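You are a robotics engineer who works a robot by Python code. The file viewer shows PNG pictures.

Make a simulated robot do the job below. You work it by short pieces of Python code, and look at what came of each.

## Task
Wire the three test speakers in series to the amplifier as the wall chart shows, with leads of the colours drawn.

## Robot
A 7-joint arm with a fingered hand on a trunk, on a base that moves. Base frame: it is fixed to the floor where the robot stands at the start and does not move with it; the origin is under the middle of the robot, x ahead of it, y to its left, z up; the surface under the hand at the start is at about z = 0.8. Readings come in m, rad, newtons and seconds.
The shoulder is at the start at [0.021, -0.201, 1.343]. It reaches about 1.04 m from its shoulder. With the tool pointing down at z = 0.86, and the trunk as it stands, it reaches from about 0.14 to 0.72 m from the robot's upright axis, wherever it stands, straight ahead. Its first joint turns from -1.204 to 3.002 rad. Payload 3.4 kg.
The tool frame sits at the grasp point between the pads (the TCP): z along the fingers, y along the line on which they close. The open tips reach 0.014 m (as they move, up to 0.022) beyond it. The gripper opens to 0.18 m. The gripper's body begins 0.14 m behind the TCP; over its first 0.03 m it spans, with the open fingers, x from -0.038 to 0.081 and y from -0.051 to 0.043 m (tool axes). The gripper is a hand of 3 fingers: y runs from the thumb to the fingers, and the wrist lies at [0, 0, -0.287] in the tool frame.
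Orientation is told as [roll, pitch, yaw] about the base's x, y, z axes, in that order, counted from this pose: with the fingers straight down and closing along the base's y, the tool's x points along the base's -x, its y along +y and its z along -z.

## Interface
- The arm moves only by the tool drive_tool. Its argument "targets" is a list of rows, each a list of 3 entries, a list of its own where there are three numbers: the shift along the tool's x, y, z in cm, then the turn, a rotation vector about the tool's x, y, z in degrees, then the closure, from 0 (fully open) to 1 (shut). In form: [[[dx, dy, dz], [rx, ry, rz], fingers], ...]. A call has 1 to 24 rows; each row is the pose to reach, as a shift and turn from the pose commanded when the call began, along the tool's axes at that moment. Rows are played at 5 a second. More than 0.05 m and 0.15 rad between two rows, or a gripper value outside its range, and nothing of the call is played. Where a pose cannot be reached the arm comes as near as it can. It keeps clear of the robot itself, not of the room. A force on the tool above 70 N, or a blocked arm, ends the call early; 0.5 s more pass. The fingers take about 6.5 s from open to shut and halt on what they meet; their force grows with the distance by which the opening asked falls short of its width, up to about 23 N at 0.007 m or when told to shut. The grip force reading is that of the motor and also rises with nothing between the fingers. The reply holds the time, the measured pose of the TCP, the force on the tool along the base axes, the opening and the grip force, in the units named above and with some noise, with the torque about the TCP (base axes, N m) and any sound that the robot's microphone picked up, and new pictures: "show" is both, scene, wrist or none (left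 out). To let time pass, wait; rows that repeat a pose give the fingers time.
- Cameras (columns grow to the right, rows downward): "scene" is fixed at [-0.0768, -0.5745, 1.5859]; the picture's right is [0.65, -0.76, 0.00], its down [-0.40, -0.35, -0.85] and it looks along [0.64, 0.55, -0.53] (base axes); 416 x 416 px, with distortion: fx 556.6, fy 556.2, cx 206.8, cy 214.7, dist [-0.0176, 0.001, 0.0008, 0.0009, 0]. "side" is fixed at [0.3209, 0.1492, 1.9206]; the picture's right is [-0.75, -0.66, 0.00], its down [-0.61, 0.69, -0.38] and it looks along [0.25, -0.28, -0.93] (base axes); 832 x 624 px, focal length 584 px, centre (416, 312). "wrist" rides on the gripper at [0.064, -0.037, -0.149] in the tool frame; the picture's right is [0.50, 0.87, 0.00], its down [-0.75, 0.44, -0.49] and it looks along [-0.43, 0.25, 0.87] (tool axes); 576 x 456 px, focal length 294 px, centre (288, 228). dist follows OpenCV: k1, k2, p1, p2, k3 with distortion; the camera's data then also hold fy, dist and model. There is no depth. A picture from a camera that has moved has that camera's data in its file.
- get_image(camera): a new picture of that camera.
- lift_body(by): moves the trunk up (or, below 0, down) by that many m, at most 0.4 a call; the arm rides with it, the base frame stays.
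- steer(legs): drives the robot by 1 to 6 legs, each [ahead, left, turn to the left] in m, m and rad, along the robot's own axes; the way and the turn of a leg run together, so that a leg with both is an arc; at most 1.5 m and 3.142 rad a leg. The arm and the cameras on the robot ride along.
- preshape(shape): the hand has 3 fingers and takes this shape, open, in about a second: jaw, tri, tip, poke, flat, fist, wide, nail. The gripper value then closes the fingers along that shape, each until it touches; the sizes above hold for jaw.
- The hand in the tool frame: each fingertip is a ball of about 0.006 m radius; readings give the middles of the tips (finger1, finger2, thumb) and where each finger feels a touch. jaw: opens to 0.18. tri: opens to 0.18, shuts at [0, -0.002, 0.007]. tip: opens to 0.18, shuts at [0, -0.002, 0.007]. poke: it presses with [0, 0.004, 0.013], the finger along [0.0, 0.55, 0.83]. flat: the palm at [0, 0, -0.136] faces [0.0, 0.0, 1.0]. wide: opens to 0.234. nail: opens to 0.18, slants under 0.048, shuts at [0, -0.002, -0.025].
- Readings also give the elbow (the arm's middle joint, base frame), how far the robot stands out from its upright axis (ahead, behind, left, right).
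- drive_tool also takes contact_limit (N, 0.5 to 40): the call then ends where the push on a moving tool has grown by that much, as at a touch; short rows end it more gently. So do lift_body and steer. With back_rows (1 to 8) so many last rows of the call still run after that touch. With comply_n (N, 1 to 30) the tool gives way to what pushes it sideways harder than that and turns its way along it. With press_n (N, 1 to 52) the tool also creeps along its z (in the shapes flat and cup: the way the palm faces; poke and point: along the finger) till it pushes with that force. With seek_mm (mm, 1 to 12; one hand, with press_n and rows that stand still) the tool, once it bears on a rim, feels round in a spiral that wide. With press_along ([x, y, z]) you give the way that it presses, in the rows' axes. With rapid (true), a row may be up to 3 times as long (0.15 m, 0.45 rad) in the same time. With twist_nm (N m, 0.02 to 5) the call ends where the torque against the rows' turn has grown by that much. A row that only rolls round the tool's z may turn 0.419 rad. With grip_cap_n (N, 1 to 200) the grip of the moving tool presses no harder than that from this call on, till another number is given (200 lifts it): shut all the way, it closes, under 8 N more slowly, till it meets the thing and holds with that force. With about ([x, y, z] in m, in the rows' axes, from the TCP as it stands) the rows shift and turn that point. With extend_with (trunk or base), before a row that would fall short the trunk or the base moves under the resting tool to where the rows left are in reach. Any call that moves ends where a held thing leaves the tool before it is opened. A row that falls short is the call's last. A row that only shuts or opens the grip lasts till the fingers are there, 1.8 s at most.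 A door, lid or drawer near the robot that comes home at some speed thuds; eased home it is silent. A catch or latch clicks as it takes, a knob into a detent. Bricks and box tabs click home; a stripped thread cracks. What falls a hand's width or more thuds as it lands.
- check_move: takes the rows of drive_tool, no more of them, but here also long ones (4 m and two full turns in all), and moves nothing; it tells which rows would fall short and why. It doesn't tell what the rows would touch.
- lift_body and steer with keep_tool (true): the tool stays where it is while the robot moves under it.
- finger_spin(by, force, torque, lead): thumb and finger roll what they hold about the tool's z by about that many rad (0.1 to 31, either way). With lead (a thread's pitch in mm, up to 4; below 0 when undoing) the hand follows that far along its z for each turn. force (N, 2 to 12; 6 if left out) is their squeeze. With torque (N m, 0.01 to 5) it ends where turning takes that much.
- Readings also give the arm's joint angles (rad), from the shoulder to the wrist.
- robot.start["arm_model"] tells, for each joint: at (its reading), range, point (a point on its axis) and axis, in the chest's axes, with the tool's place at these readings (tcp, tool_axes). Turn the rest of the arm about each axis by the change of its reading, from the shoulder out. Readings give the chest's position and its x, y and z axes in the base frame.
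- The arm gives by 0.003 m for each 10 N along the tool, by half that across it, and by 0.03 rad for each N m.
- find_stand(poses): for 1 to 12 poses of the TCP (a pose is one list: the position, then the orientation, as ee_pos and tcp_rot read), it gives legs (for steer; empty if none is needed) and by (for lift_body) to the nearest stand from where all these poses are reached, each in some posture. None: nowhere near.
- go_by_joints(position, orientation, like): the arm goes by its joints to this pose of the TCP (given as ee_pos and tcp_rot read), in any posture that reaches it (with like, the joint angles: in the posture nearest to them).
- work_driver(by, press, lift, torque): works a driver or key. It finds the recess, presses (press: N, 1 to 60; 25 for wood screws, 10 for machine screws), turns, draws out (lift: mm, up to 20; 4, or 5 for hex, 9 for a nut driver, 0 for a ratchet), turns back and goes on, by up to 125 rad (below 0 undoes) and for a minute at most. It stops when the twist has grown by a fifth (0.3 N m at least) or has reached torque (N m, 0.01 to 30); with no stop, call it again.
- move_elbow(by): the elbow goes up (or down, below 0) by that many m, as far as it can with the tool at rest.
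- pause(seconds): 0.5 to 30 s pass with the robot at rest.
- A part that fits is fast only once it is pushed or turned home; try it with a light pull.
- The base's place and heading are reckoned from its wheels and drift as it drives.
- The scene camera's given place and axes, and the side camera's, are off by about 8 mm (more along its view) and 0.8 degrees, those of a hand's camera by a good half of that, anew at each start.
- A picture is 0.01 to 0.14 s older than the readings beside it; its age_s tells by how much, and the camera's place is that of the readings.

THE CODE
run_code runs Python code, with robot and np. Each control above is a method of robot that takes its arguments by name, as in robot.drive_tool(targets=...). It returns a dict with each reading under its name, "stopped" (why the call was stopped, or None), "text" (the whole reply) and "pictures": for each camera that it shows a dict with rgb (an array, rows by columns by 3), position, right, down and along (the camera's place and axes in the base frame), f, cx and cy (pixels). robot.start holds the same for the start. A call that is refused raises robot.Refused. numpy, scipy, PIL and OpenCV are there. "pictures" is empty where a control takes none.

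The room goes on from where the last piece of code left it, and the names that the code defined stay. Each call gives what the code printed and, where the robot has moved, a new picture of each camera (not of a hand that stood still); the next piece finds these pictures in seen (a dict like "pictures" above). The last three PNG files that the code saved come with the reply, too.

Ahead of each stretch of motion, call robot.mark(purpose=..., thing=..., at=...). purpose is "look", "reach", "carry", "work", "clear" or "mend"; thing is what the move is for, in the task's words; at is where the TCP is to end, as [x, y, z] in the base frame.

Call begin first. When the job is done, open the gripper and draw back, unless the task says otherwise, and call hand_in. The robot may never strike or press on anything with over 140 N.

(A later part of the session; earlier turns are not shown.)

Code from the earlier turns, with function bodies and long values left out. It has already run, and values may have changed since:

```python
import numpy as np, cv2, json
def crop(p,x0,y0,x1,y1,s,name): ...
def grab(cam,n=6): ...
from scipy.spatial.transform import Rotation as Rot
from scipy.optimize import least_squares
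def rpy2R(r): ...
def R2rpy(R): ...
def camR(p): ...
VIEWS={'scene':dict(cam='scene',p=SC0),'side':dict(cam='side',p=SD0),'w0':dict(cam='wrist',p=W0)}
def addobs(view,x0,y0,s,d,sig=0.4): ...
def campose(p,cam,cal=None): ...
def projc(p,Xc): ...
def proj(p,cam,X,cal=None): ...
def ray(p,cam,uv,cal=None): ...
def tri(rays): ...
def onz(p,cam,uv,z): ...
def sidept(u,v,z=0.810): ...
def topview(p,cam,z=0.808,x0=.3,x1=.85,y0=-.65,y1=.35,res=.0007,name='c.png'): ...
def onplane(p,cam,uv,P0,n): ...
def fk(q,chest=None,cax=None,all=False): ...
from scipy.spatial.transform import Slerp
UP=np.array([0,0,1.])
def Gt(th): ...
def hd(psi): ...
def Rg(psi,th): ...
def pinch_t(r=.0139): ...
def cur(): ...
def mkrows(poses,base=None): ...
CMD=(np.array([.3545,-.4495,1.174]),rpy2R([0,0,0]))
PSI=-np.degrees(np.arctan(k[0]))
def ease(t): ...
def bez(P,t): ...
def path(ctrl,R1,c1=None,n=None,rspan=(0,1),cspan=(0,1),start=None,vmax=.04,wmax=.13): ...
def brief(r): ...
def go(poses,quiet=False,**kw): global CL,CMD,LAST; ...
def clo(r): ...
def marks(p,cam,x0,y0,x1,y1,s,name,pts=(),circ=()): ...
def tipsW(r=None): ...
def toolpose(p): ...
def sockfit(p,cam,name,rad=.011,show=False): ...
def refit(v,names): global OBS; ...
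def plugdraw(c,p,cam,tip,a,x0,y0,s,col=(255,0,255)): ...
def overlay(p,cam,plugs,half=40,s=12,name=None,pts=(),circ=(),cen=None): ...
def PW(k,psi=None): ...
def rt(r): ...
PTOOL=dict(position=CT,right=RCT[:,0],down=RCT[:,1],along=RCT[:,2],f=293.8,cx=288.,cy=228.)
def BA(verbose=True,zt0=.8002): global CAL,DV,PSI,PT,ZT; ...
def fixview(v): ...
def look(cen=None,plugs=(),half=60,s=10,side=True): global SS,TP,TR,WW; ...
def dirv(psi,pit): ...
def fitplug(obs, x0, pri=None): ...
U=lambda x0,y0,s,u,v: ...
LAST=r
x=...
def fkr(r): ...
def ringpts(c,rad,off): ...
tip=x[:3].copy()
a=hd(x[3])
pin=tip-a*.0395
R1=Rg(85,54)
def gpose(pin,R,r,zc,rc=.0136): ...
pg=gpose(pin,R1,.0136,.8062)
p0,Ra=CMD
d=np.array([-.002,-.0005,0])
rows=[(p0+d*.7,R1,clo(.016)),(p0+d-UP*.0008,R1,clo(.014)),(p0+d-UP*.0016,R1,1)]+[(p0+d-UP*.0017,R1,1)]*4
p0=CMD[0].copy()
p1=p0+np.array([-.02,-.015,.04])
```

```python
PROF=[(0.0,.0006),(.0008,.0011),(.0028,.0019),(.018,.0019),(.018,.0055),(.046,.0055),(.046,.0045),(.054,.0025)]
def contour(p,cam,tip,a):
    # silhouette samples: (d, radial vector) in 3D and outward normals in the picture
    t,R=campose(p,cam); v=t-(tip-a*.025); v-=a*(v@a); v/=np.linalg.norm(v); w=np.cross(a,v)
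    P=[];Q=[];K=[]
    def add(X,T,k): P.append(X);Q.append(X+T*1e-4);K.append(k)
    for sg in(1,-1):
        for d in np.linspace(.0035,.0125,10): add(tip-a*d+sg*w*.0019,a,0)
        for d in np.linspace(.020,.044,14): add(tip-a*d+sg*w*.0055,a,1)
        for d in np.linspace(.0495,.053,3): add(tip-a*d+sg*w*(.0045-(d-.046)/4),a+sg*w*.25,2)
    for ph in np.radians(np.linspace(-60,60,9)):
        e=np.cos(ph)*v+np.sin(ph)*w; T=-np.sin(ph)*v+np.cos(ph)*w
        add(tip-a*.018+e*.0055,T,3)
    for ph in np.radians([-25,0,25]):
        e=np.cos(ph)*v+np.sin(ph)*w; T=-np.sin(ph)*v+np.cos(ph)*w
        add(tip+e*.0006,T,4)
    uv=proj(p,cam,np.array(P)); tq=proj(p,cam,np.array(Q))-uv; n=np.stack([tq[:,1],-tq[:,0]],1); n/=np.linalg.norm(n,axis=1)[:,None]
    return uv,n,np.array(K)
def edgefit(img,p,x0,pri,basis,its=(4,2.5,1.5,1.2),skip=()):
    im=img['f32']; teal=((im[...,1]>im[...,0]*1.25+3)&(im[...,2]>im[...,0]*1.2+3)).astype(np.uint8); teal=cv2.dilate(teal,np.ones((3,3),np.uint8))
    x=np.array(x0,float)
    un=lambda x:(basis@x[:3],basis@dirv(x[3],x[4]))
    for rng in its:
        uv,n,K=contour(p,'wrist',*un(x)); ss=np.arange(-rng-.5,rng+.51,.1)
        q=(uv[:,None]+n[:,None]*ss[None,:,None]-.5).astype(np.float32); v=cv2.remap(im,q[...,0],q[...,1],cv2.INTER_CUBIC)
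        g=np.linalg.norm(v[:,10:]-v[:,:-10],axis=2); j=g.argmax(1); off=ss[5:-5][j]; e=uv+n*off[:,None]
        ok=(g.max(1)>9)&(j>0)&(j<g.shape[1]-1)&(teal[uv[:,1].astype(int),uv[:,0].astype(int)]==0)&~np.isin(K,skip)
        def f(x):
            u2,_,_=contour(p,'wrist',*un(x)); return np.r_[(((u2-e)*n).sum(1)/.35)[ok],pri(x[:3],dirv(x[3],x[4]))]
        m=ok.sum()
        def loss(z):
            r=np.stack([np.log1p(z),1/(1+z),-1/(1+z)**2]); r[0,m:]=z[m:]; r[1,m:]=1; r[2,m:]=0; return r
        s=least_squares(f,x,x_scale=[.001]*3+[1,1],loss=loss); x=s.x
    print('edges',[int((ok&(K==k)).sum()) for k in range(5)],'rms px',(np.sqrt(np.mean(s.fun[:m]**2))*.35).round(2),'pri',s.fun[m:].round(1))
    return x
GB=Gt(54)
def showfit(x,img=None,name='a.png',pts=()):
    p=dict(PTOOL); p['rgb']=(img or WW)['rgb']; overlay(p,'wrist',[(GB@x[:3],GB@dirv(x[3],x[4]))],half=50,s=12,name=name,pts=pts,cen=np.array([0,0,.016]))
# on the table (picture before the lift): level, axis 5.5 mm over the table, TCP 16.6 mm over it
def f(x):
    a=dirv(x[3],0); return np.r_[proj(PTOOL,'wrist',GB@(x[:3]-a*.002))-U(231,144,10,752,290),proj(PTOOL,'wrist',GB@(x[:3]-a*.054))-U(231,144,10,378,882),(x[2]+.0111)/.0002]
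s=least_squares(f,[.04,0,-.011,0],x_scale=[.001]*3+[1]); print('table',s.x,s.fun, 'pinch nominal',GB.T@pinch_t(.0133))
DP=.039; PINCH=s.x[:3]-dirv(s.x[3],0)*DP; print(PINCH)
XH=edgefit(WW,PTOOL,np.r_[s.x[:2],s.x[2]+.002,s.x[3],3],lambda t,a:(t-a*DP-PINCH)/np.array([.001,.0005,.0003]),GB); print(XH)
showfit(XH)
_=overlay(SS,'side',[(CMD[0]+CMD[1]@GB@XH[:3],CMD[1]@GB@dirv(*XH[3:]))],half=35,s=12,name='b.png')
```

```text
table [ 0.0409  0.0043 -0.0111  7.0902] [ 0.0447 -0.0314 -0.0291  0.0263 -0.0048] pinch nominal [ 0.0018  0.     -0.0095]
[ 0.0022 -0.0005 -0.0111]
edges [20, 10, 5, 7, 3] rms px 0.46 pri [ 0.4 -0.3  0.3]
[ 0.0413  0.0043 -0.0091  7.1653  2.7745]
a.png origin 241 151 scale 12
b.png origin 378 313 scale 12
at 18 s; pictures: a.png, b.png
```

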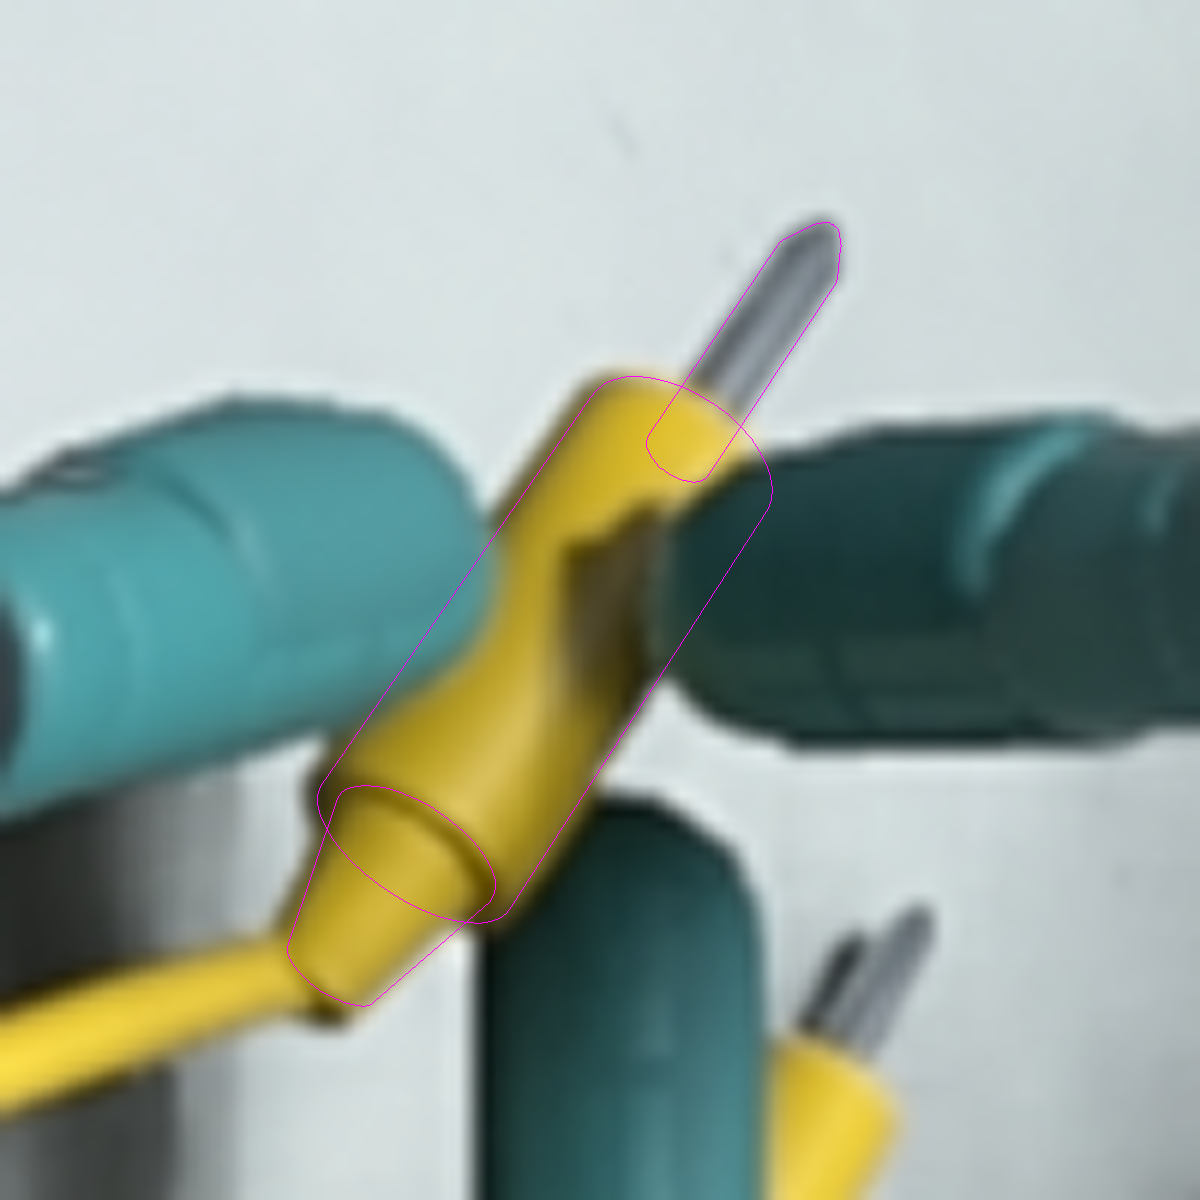

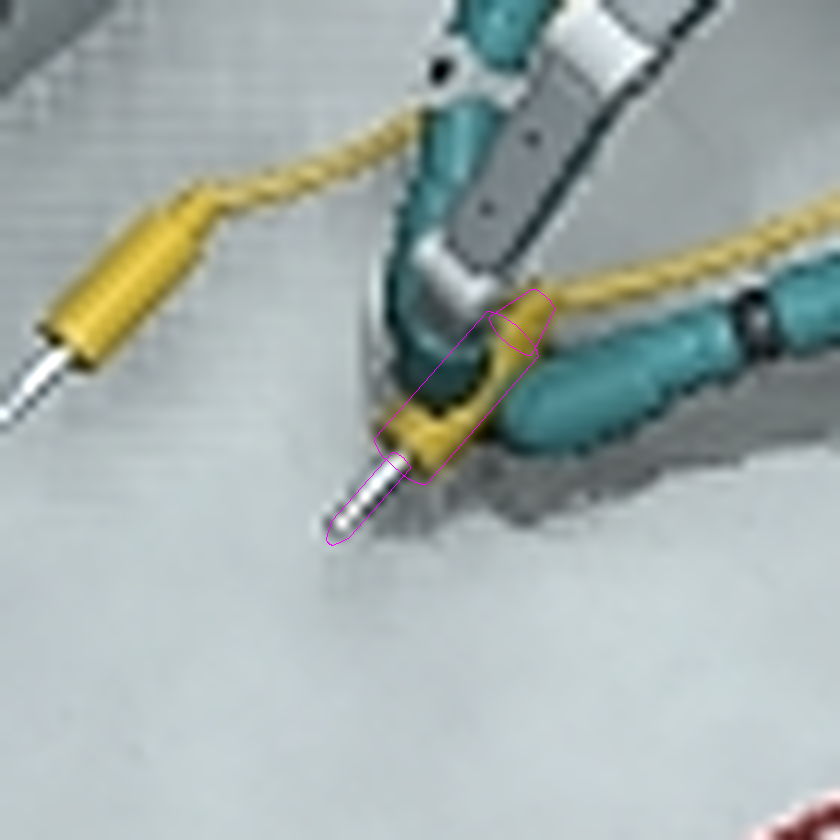

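```python
PROF=[(0.0,.0006),(.0008,.0011),(.0028,.002),(.018,.002),(.018,.0059),(.046,.0059),(.046,.0046),(.0545,.0025)]
import inspect
def contour(p,cam,tip,a):
    t,R=campose(p,cam); v=t-(tip-a*.025); v-=a*(v@a); v/=np.linalg.norm(v); w=np.cross(a,v)
    P=[];Q=[];K=[]
    def add(X,T,k): P.append(X);Q.append(X+T*1e-4);K.append(k)
    for sg in(1,-1):
        for d in np.linspace(.0035,.0125,10): add(tip-a*d+sg*w*.0019,a,0)
        for d in np.linspace(.020,.044,14): add(tip-a*d+sg*w*.0059,a,1)
        for d in np.linspace(.0495,.053,3): add(tip-a*d+sg*w*(.0046-(d-.046)/4),a+sg*w*.25,2)
    for ph in np.radians(np.linspace(-60,60,9)):
        e=np.cos(ph)*v+np.sin(ph)*w; T=-np.sin(ph)*v+np.cos(ph)*w
        add(tip-a*.018+e*.0057,T,3)
    for ph in np.radians([-25,0,25]):
        e=np.cos(ph)*v+np.sin(ph)*w; T=-np.sin(ph)*v+np.cos(ph)*w
        add(tip+e*.0006,T,4)
    uv=proj(p,cam,np.array(P)); tq=proj(p,cam,np.array(Q))-uv; n=np.stack([tq[:,1],-tq[:,0]],1); n/=np.linalg.norm(n,axis=1)[:,None]
    return uv,n,np.array(K)
XH=edgefit(WW,PTOOL,XH,lambda t,a:(t-a*DP-PINCH)/np.array([.001,.0005,.0003]),GB); print(XH)
def inspose(x,sock,gap):
    R=Rg(PSI-x[3],54-x[4]); return PT[sock]-hd(PSI)*gap-R@GB@x[:3],R
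p2,R2=inspose(XH,'B-',.014)
robot.mark(purpose='carry',thing='yellow lead, first plug to speaker B minus',at=p2.tolist())
p0=CMD[0]
ps=path([p0+np.array([-.02,-.06,.01]),p2-hd(PSI)*.05+UP*.005,p2],R2,n=22,rspan=(0,.9))
print('min gap of pin',min(PT['B-']@hd(PSI)-(p+R@GB@XH[:3])@hd(PSI) for p,R,c in ps))
print(robot.check_move(targets=mkrows(ps))['text'])
r=go(ps)
look()
```

```text
edges [20, 14, 6, 7, 3] rms px 0.3 pri [-0.1  0.3  0.1]
[ 0.0407  0.0046 -0.0085  7.1723  3.7934]
min gap of pin 0.01399999999999979
every row is in reach
fingertips at the last pose, as now bent (base frame): [[0.598, -0.288, 0.853], [0.586, -0.297, 0.842], [0.59, -0.275, 0.841]]
{'stopped': None, 'clock': 22.8, 'ee_pos': [0.5872, -0.2858, 0.8496], 'tcp_rot': [0.543, 0.731, -2.648], 'contact_force': [-0.2, 0.6, -0.6], 'torque': [-0.03, -0.01, 0.01], 'gripper_width': 0.0143, 'gripper_force': 3.3, 'fingertips': [[0.0071, 0.0047, 0.0059], [-0.0105, 0.0075, 0.0057], [0.0001, -0.0125, 0.0065]], 'touch': [None, [-0.0077, 0.0027, 0.006], [-0.0023, -0.0082, 0.0085]], 'joint angles': [0.009, 0.564, -0.56, 1.918, -0.278, -1.086, 2.122], 'elbow': [0.0492, -0.3925, 1.0097], "joints allow a turn about the tool's z of": [1.745, -6.283], 'robot x, y, heading': [-0.0005, 0.0007, 0.0]}
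meas-cmd mm [-0.3139 -0.1622  0.0042] deg [-0.0101 -0.1971  0.0643]
tcp [ 0.5885 -0.2868  0.8488] radii [0.0085 0.0129 0.0125] tips z [0.8516 0.8411 0.8399]
a.png origin 231 144 scale 10
b.png origin 421 241 scale 12
at 23 s; pictures: scene, wrist, side, a.png, b.png
```

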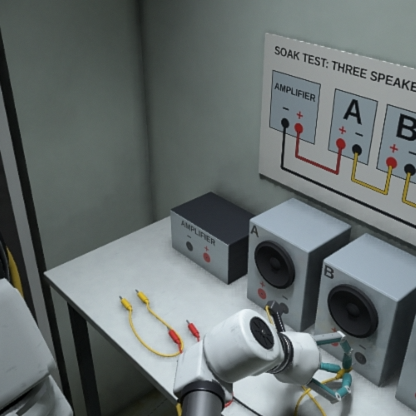

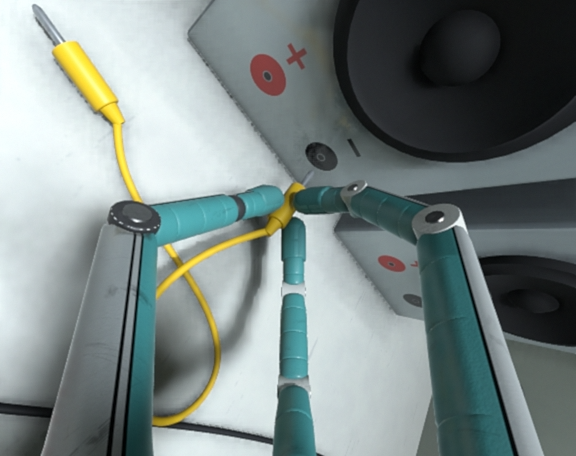

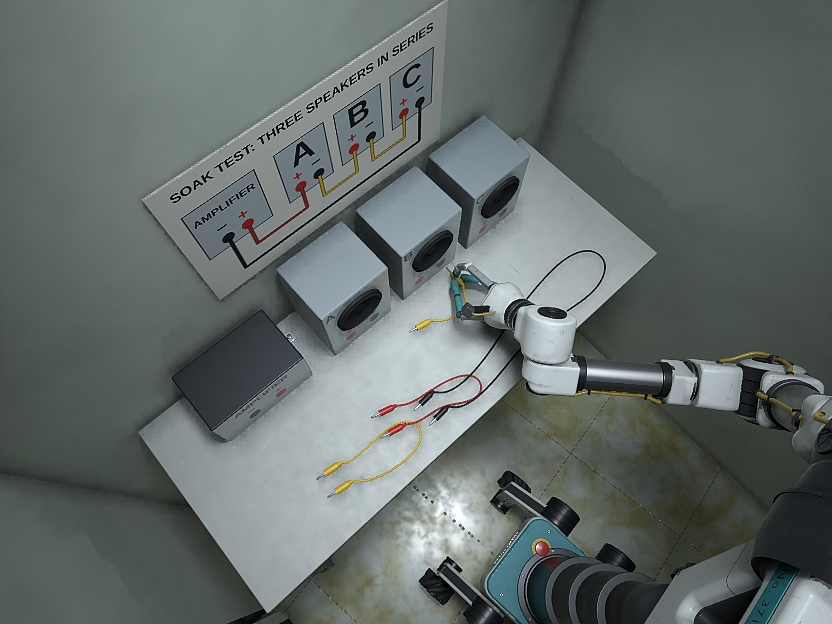

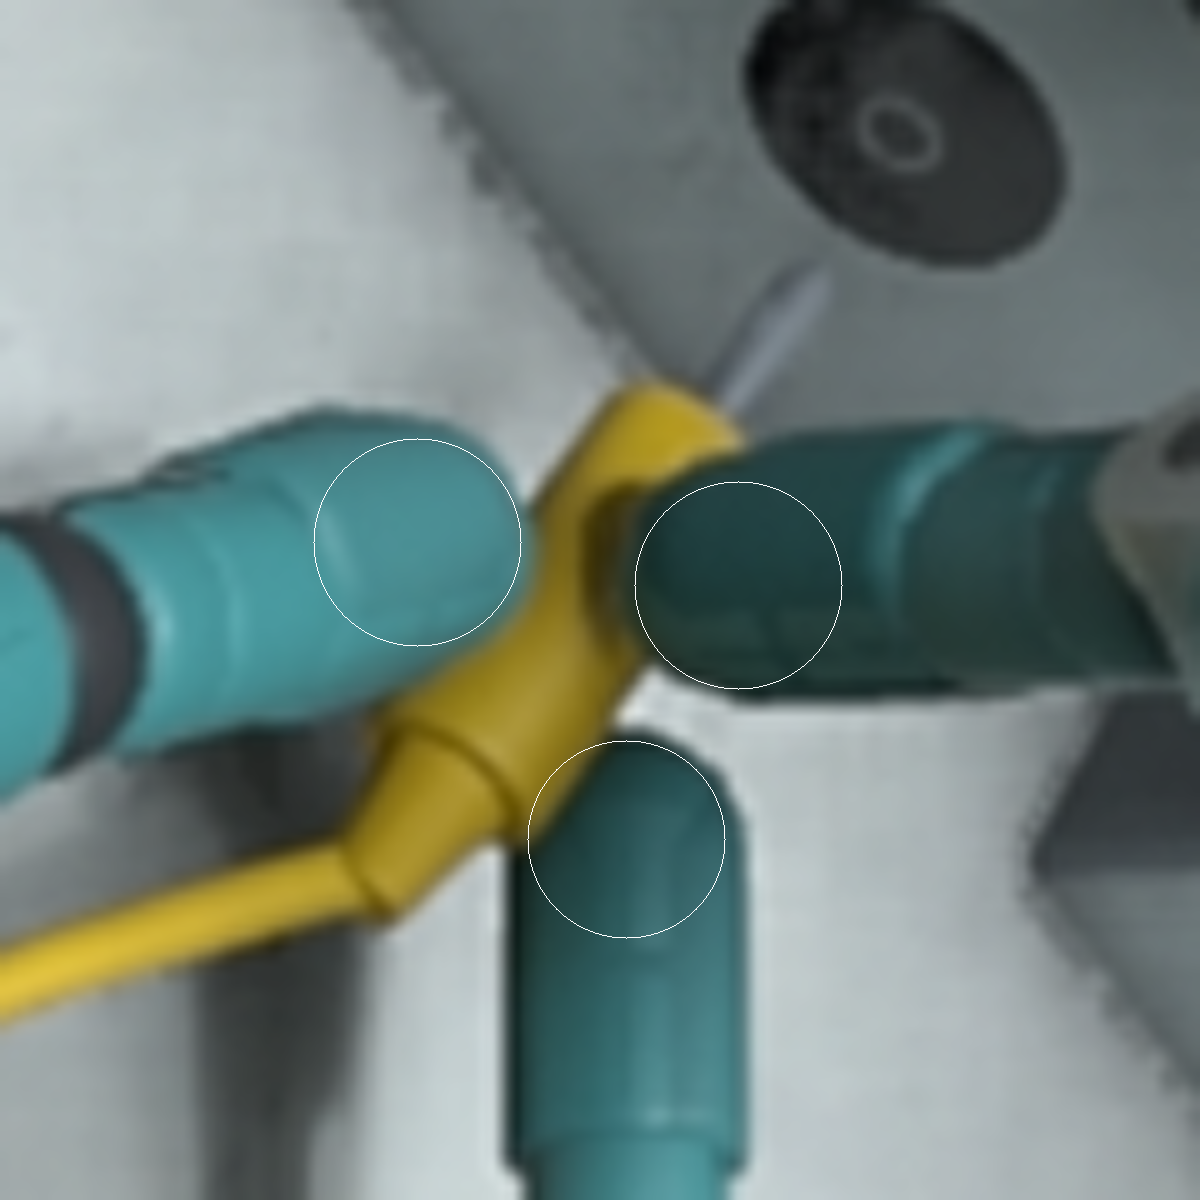

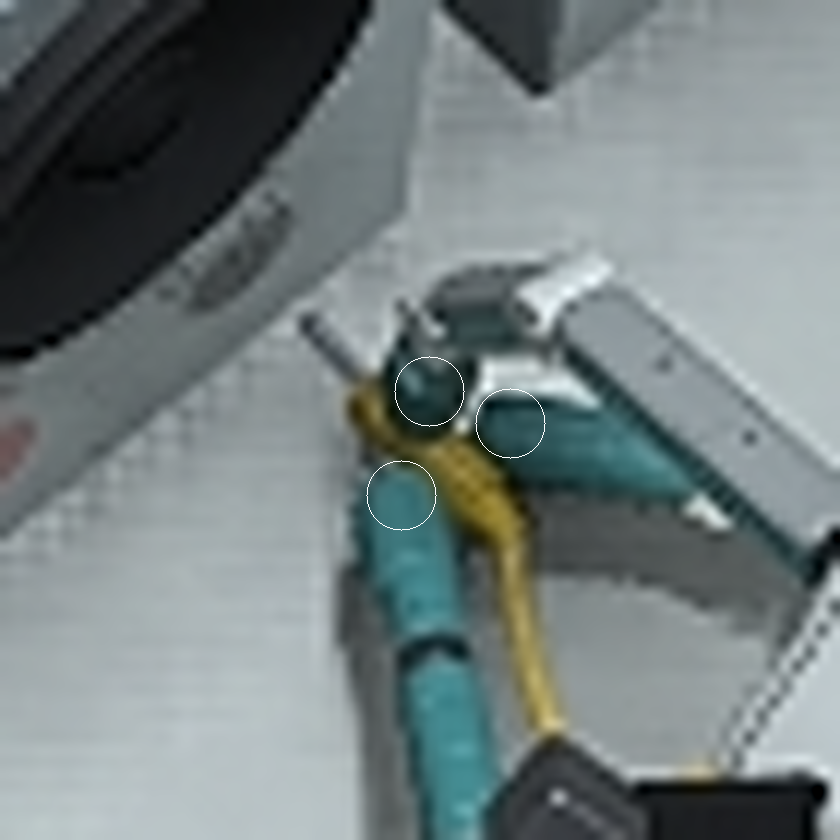

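```python
VIEWS['w3']=dict(cam='wrist',p=WW); refit('w3',['B+','B-','C+'])
s=BA()
def sock_in_tool(img,name):
    f=sockfit(img,'wrist',name,rad=.012); tp,tR=toolpose(img)
    # best tool pose: mean of commanded, read and camera values
    pb=(2*CMD[0]+np.array(LAST['ee_pos'])+tp)/4; Rb=Slerp([0,1],Rot.from_matrix([CMD[1],tR]))(.5).as_matrix()
    X=onplane(PTOOL,'wrist',f[0],Rb.T@(PT[name]-pb),Rb.T@hd(PSI)); print(name,'disc r',round(f[1],5),'inl',f[2],'vs map mm',((pb+Rb@X-PT[name])*1000).round(1))
    return X,pb,Rb
def FB(): return np.stack([hd(PSI),np.cross(UP,hd(PSI)),UP],1)
XH=edgefit(WW,PTOOL,XH,lambda t,a:(t-a*DP-PINCH)/np.array([.001,.0007,.0004]),GB); print(XH)
Xs,pb,Rb=sock_in_tool(WW,'B-'); print('hole - tip (in, left, up) mm',FB().T@Rb@(Xs-GB@XH[:3])*1000,'axis',FB().T@Rb@GB@dirv(*XH[3:]))
showfit(XH,pts=[Xs])
pl=[(pb+Rb@GB@XH[:3],Rb@GB@dirv(*XH[3:]))]
_=overlay(SS,'side',pl,half=30,s=16,name='b.png',pts=[PT['B-']])
SC,_=grab('scene',4); _=overlay(SC,'scene',pl,half=30,s=16,name='c.png',pts=[PT['B-']])
```

```text
w3 B+ [267.8335  76.0544] 0.0119 90 [-0.2095 -1.7687  1.268 ]
w3 B- [321.2102 157.1521] 0.0118 90 [-0.152  -1.2832  1.3891]
w3 C+ [391.4005 263.8128] 0.0117 84 [0.0342 0.2891 1.3444]
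rms 0.9830461361159291 ZT 0.8003990302780154 PSI -6.681403992403311 0.6711943014486198
{'scene': array([ 0.0041, -0.0006,  0.0213,  0.0079, -0.019 ,  0.0026]), 'side': array([-0.0035,  0.002 ,  0.0055, -0.0044,  0.0038, -0.0027]), 'wrist': array([-0.0018, -0.0005, -0.0008, -0.0011, -0.0035,  0.0029])}
{'w0': [-0.3, -0.4, -0.1, 1.0, 0.8, 1.1], 'w1': [0.1, -0.0, 0.1, -0.2, -0.4, -0.4], 'w2': [0.2, 0.2, 0.0, -0.6, -0.5, -0.5], 'w3': [-0.5, 0.0, -0.1, -0.1, -0.3, -0.1]}
{'A+': [0.6694, -0.0553, 0.8387], 'A-': [0.6623, -0.1148, 0.8388], 'B+': [0.6483, -0.2339, 0.8388], 'B-': [0.6413, -0.2934, 0.8388], 'C+': [0.6275, -0.4124, 0.8388], 'C-': [0.6205, -0.472, 0.8388], 'amp+': [0.6891, 0.1137, 0.8389], 'amp-': [0.696, 0.1731, 0.8389], 'ka': [0.4848, -0.0324, 0.8059], 'kb': [0.4447, -0.0297, 0.8059], 'ra': [0.5365, 0.0323, 0.8058], 'rb': [0.4966, 0.0486, 0.8059], 'y1a': [0.6182, -0.0767, 0.8057], 'y1b': [0.5795, -0.0765, 0.8057], 'y2a': [0.5341, 0.1816, 0.8058], 'y2b': [0.4965, 0.1915, 0.8059]}
edges [20, 11, 6, 6, 0] rms px 0.25 pri [ 1.1 -0.7  0.5]
[ 0.0421  0.0027 -0.01    5.3284  1.308 ]
B- disc r 0.01187 inl 90 vs map mm [0.  0.1 0.3]
hole - tip (in, left, up) mm [12.8115  1.473   2.467 ] axis [ 0.9985 -0.0338 -0.0427]
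a.png origin 242 151 scale 12
b.png origin 423 245 scale 16
c.png origin 317 339 scale 16
at 23 s; pictures: a.png, b.png, c.png
```

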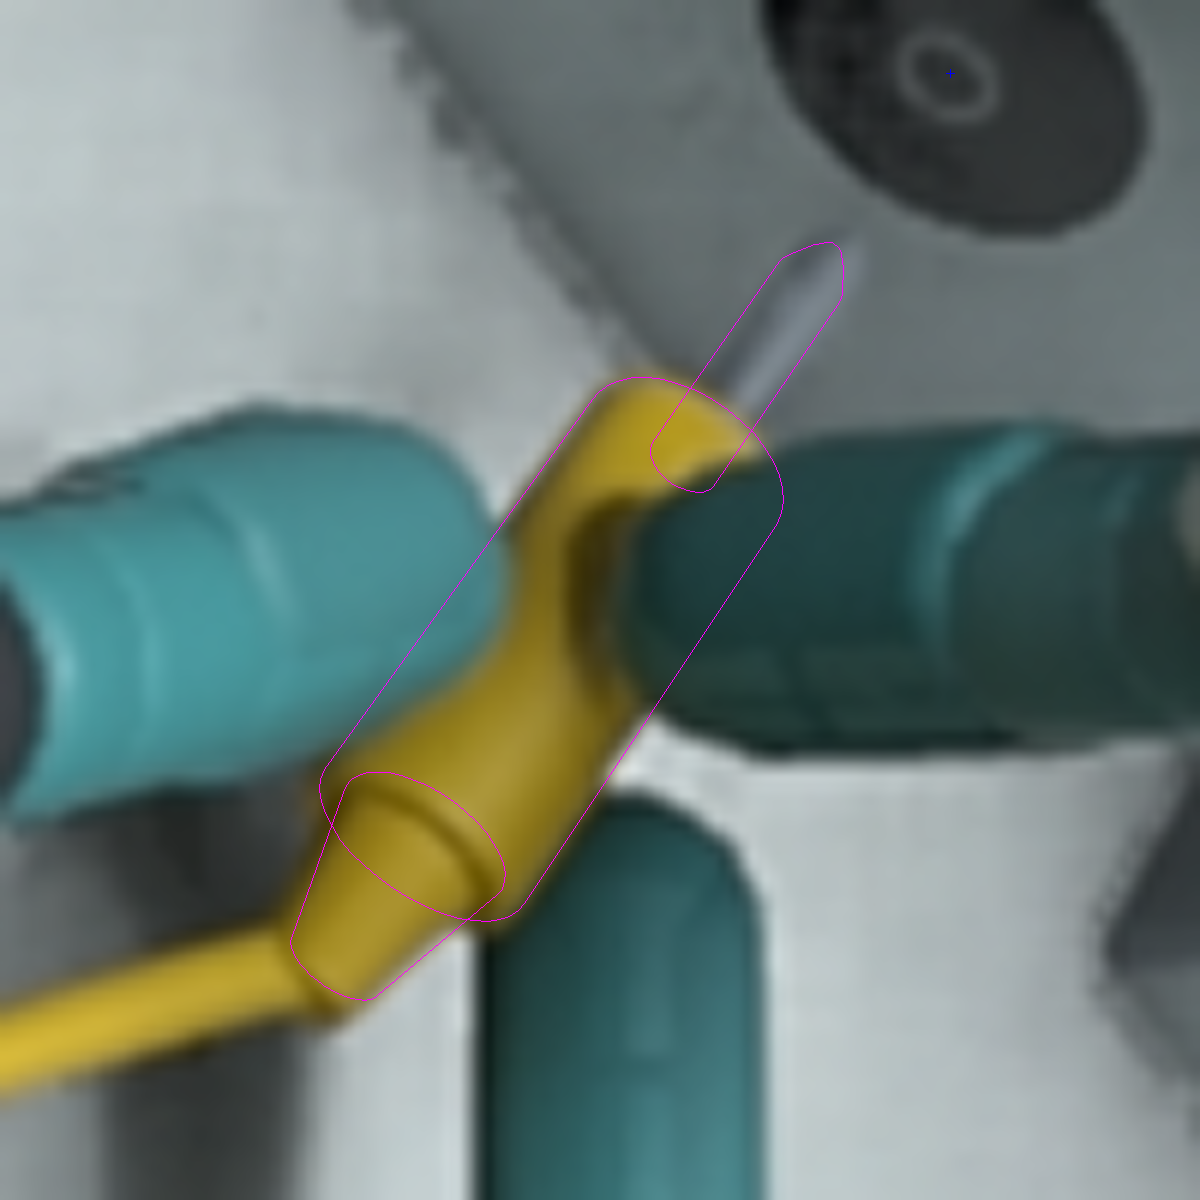

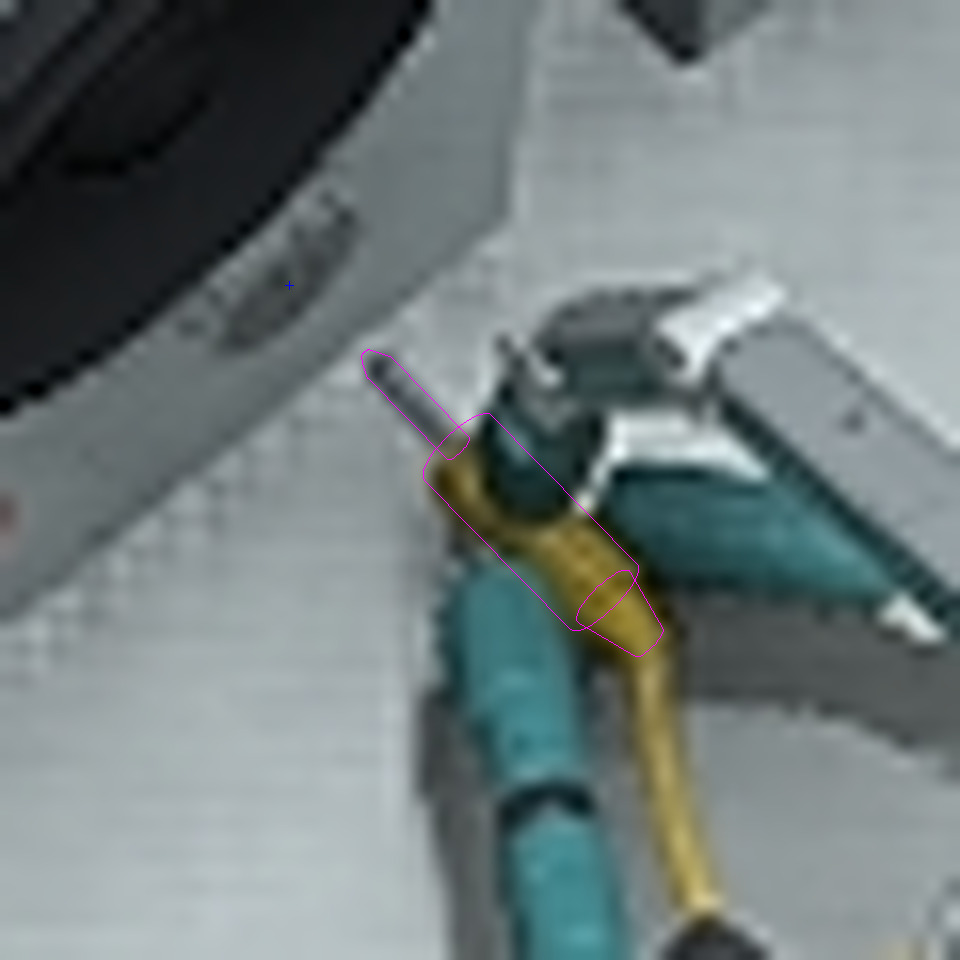

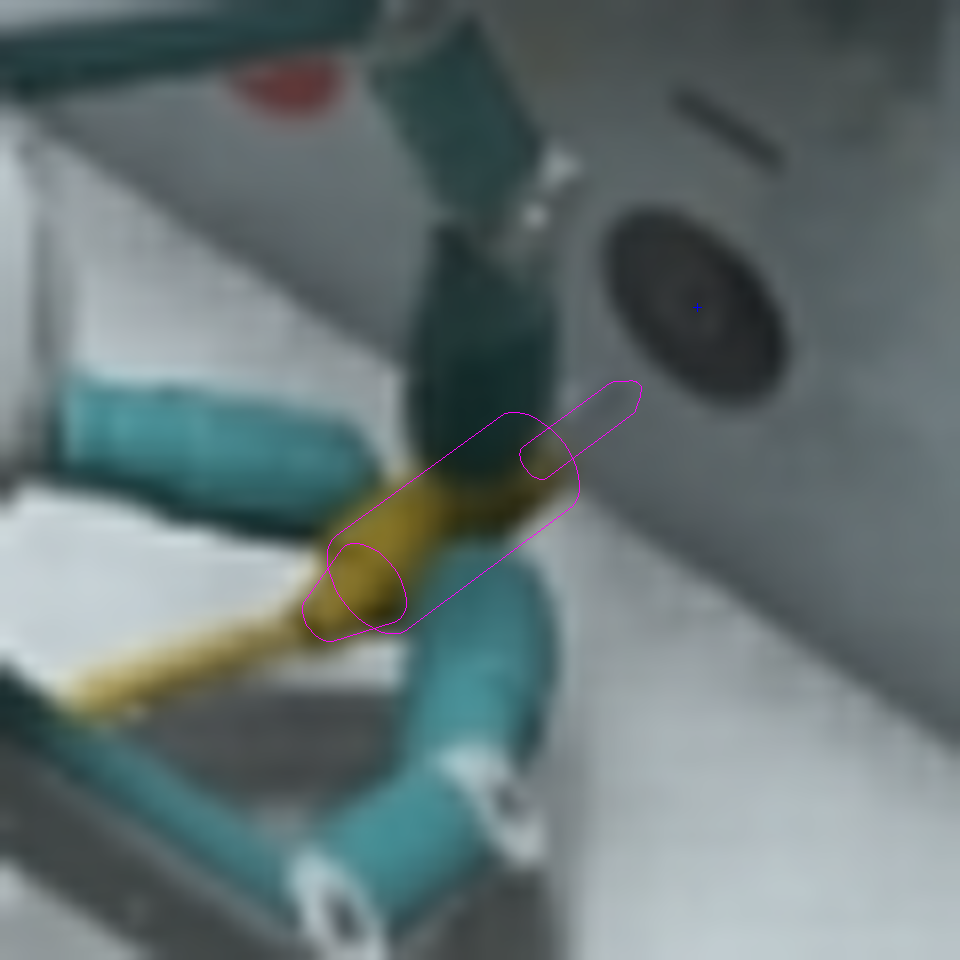

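```python
def f(x):
    a=dirv(x[3],0); return np.r_[proj(PTOOL,'wrist',GB@(x[:3]-a*.002))-U(231,144,10,752,290),proj(PTOOL,'wrist',GB@(x[:3]-a*.0545))-U(231,144,10,378,882),(x[2]+.0106)/.0002]
s=least_squares(f,[.04,0,-.011,0],x_scale=[.001]*3+[1]); print('table',s.x,s.fun)
PINCH=s.x[:3]-dirv(s.x[3],0)*DP; print(PINCH)
XH=edgefit(WW,PTOOL,XH,lambda t,a:np.r_[(t-a*DP-PINCH)/np.array([.001,.0008,.0004]),(proj(PTOOL,'wrist',GB@t)-U(242,151,12,854,247))/.3],GB,skip=(0,)); print(XH)
print('hole - tip',FB().T@Rb@(Xs-GB@XH[:3])*1000,'axis',FB().T@Rb@GB@dirv(*XH[3:]))
def corrpose(x,Xs,Rb,gap):
    # commanded pose that puts the pin's tip 'gap' before the hole, along its axis
    a=Rb@GB@dirv(*x[3:]); dR=Rot.from_rotvec(np.cross(a,hd(PSI))).as_matrix(); R=dR@CMD[1]
    hole=CMD[0]+CMD[1]@Xs
    return hole-hd(PSI)*gap-R@GB@x[:3],R
p2,R2=corrpose(XH,Xs,Rb,.004)
robot.mark(purpose='work',thing='yellow plug into speaker B minus',at=(p2+hd(PSI)*.022).tolist())
r=go(path([p2],R2,n=4))
def measure(sock,extra=None,skip=(),others=True):
    global WW,SS,XH,Xs,pb,Rb
    WW,_=grab('wrist',4)
    XH=edgefit(WW,PTOOL,XH,lambda t,a:np.r_[(t-a*DP-PINCH)/np.array([.001,.0008,.0004]),extra(t,a) if extra else []],GB,skip=skip); print(XH)
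    Xs,pb,Rb=sock_in_tool(WW,sock); print('hole - tip (in, left, up) mm',FB().T@Rb@(Xs-GB@XH[:3])*1000,'axis',FB().T@Rb@GB@dirv(*XH[3:]))
    showfit(XH,pts=[Xs])
    if others:
        pl=[(pb+Rb@GB@XH[:3],Rb@GB@dirv(*XH[3:]))]; SS,_=grab('side',4)
        overlay(SS,'side',pl,half=30,s=14,name='b.png',pts=[PT[sock]])
measure('B-')
```

```text
table [ 0.0403  0.0048 -0.0106  6.9831] [ 0.3407 -0.2384 -0.2211  0.1992 -0.0368]
[ 0.0016  0.0001 -0.0106]
edges [0, 12, 6, 6, 3] rms px 0.36 pri [ 0.9 -1.   0.5 -1.3 -0.2]
[ 0.0412  0.003  -0.0079  5.5434  3.6587]
hole - tip [13.4819  1.0406  0.3308] axis [ 0.9995 -0.0303 -0.0016]
{'stopped': None, 'clock': 24.0, 'ee_pos': [0.596, -0.287, 0.8499], 'tcp_rot': [0.538, 0.731, -2.623], 'contact_force': [-0.1, -0.8, -0.6], 'torque': [-0.03, -0.01, -0.01], 'gripper_width': 0.0143, 'gripper_force': 3.1, 'fingertips': [[0.0071, 0.0047, 0.0059], [-0.0105, 0.0075, 0.0057], [0.0001, -0.0125, 0.0065]], 'touch': [None, [-0.0078, 0.0024, 0.0058], [-0.0037, -0.0076, 0.0078]], 'joint angles': [0.033, 0.588, -0.572, 1.906, -0.237, -1.059, 2.112], 'elbow': [0.0576, -0.3983, 1.0147], "joints allow a turn about the tool's z of": [1.745, -6.283], 'robot x, y, heading': [-0.0005, 0.0007, 0.0]}
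meas-cmd mm [-0.8468 -0.0791  0.0434] deg [ 0.1901  0.0016 -0.0501]
edges [16, 11, 6, 6, 3] rms px 0.47 pri [ 0.4 -0.9  0.4]
[ 0.0406  0.0041 -0.0069  6.9338  5.297 ]
B- disc r 0.01193 inl 84 vs map mm [-0.1 -0.4 -0.4]
hole - tip (in, left, up) mm [ 4.8266 -1.9785 -1.8641] axis [0.9993 0.0233 0.0281]
a.png origin 242 151 scale 12
b.png origin 420 242 scale 14
at 24 s; pictures: scene, wrist, side, a.png, b.png
```

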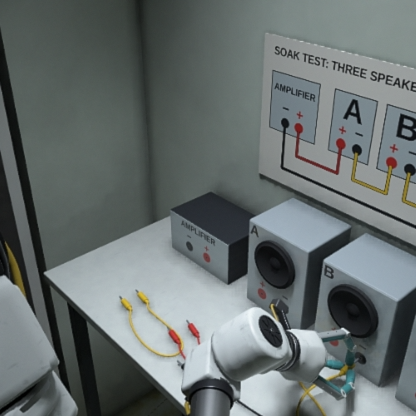

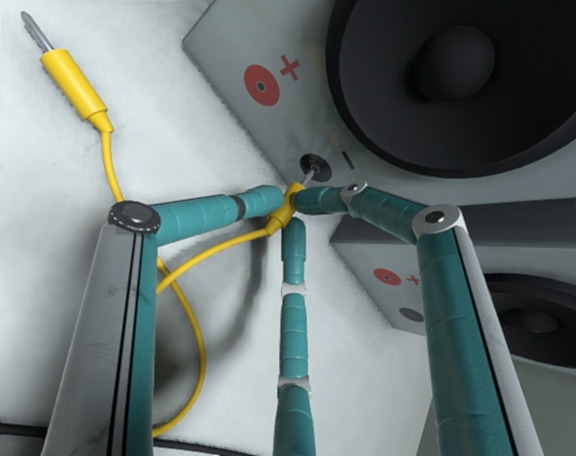

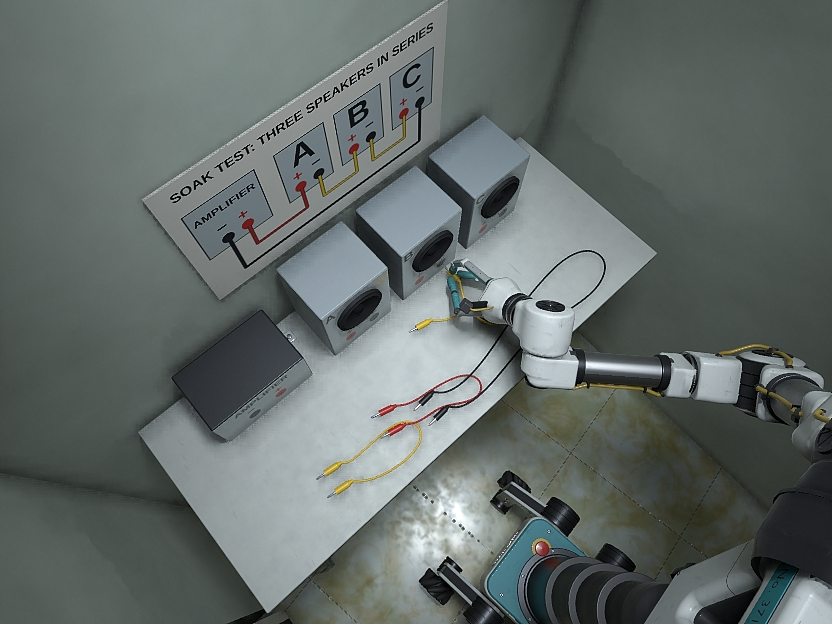

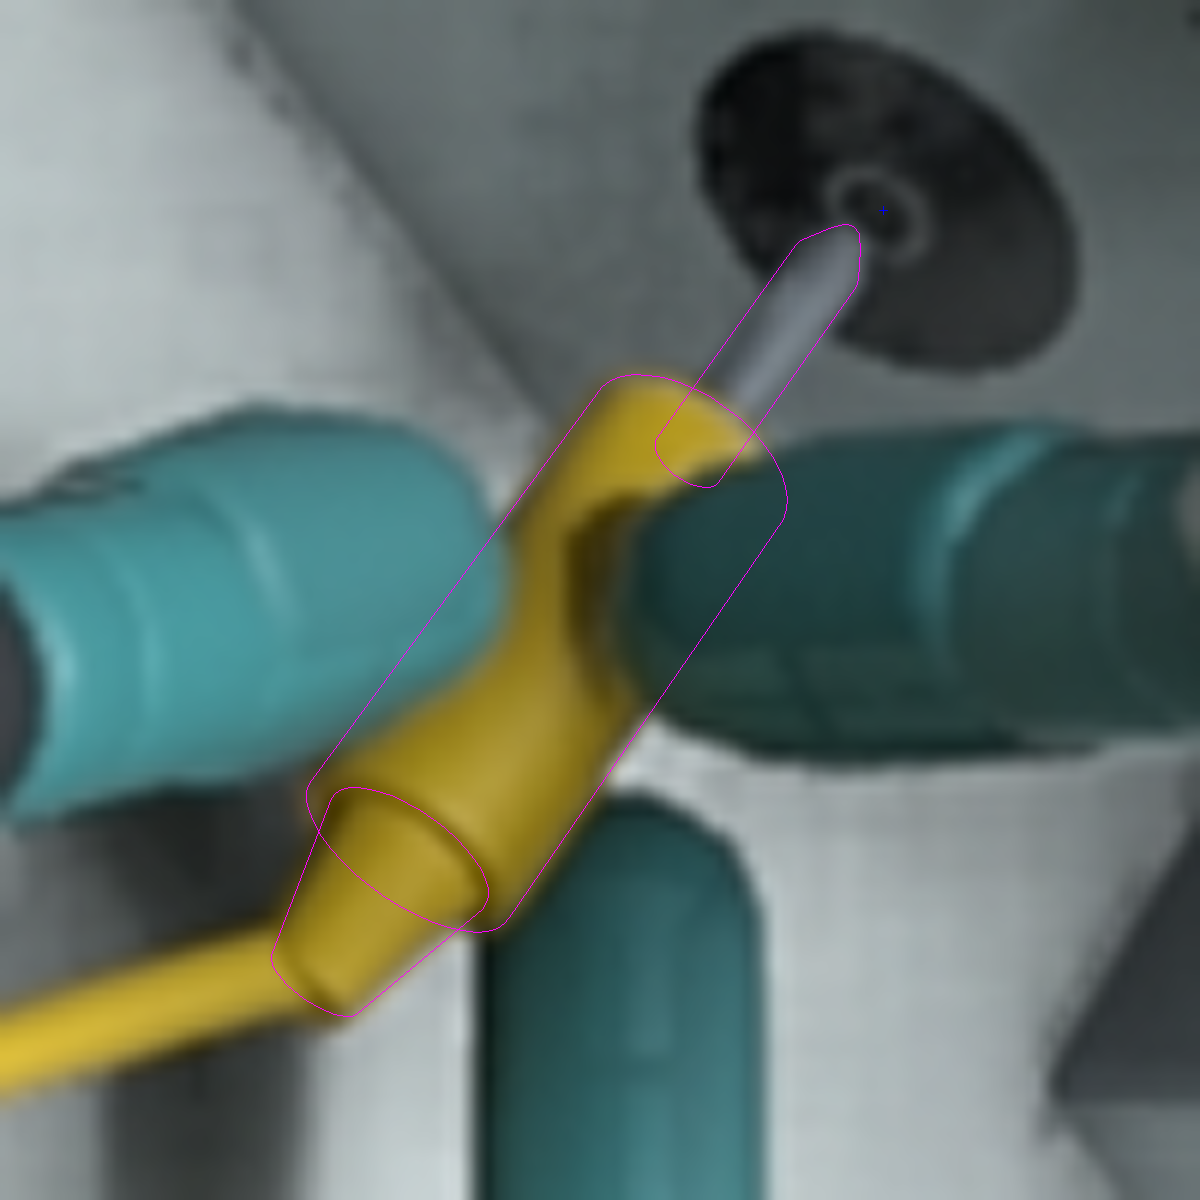

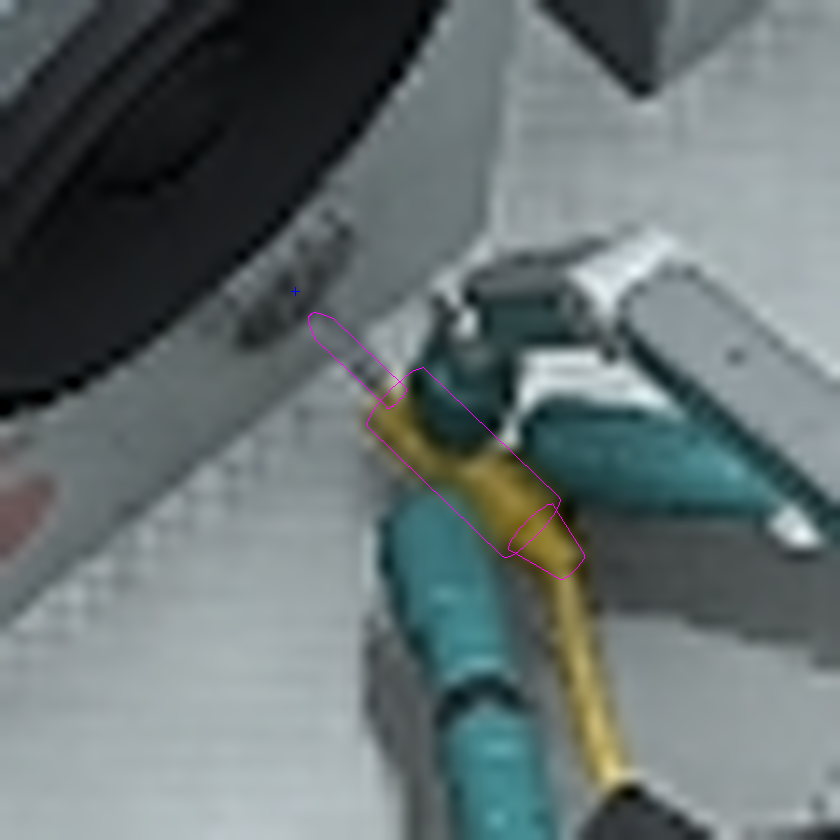

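```python
p0=CMD[0].copy(); F=FB(); R2=CMD[1]
rows=[(p0+F@np.array([.0012*i,-.0014,-.0013]),R2,1) for i in range(1,10)]
r=go(rows,contact_limit=2.5)
print('advance',F.T@(np.array(r['ee_pos'])-p0)*1000)
measure('B-',skip=(4,))
```

```text
{'stopped': None, 'clock': 26.2, 'ee_pos': [0.6054, -0.2883, 0.8488], 'tcp_rot': [0.537, 0.73, -2.621], 'contact_force': [-1.5, 0.3, 0.5], 'torque': [-0.02, 0.01, -0.02], 'gripper_width': 0.0143, 'gripper_force': 2.6, 'fingertips': [[0.0071, 0.0047, 0.0059], [-0.0105, 0.0075, 0.0057], [0.0001, -0.0125, 0.0065]], 'touch': [None, [-0.0083, 0.0032, 0.0054], [-0.0029, -0.0083, 0.0079]], 'joint angles': [0.056, 0.583, -0.571, 1.878, -0.22, -1.047, 2.1], 'elbow': [0.065, -0.3978, 1.0129], "joints allow a turn about the tool's z of": [1.745, -6.283], 'robot x, y, heading': [-0.0005, 0.0007, 0.0]}
meas-cmd mm [-2.0105  1.268   0.2434] deg [0.1987 0.0728 0.1026]
advance [ 8.6556 -0.3745 -1.0566]
edges [18, 8, 6, 6, 0] rms px 0.47 pri [ 0.1 -1.1  0.3]
[ 0.0402  0.0044 -0.0066  7.7799  5.7436]
B- disc r 0.01191 inl 64 vs map mm [0.1 0.5 0.5]
hole - tip (in, left, up) mm [-5.1122 -0.1934 -0.2757] axis [0.9986 0.039  0.0348]
a.png origin 242 151 scale 12
b.png origin 417 239 scale 14
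at 26 s; pictures: scene, wrist, side, a.png, b.png
```

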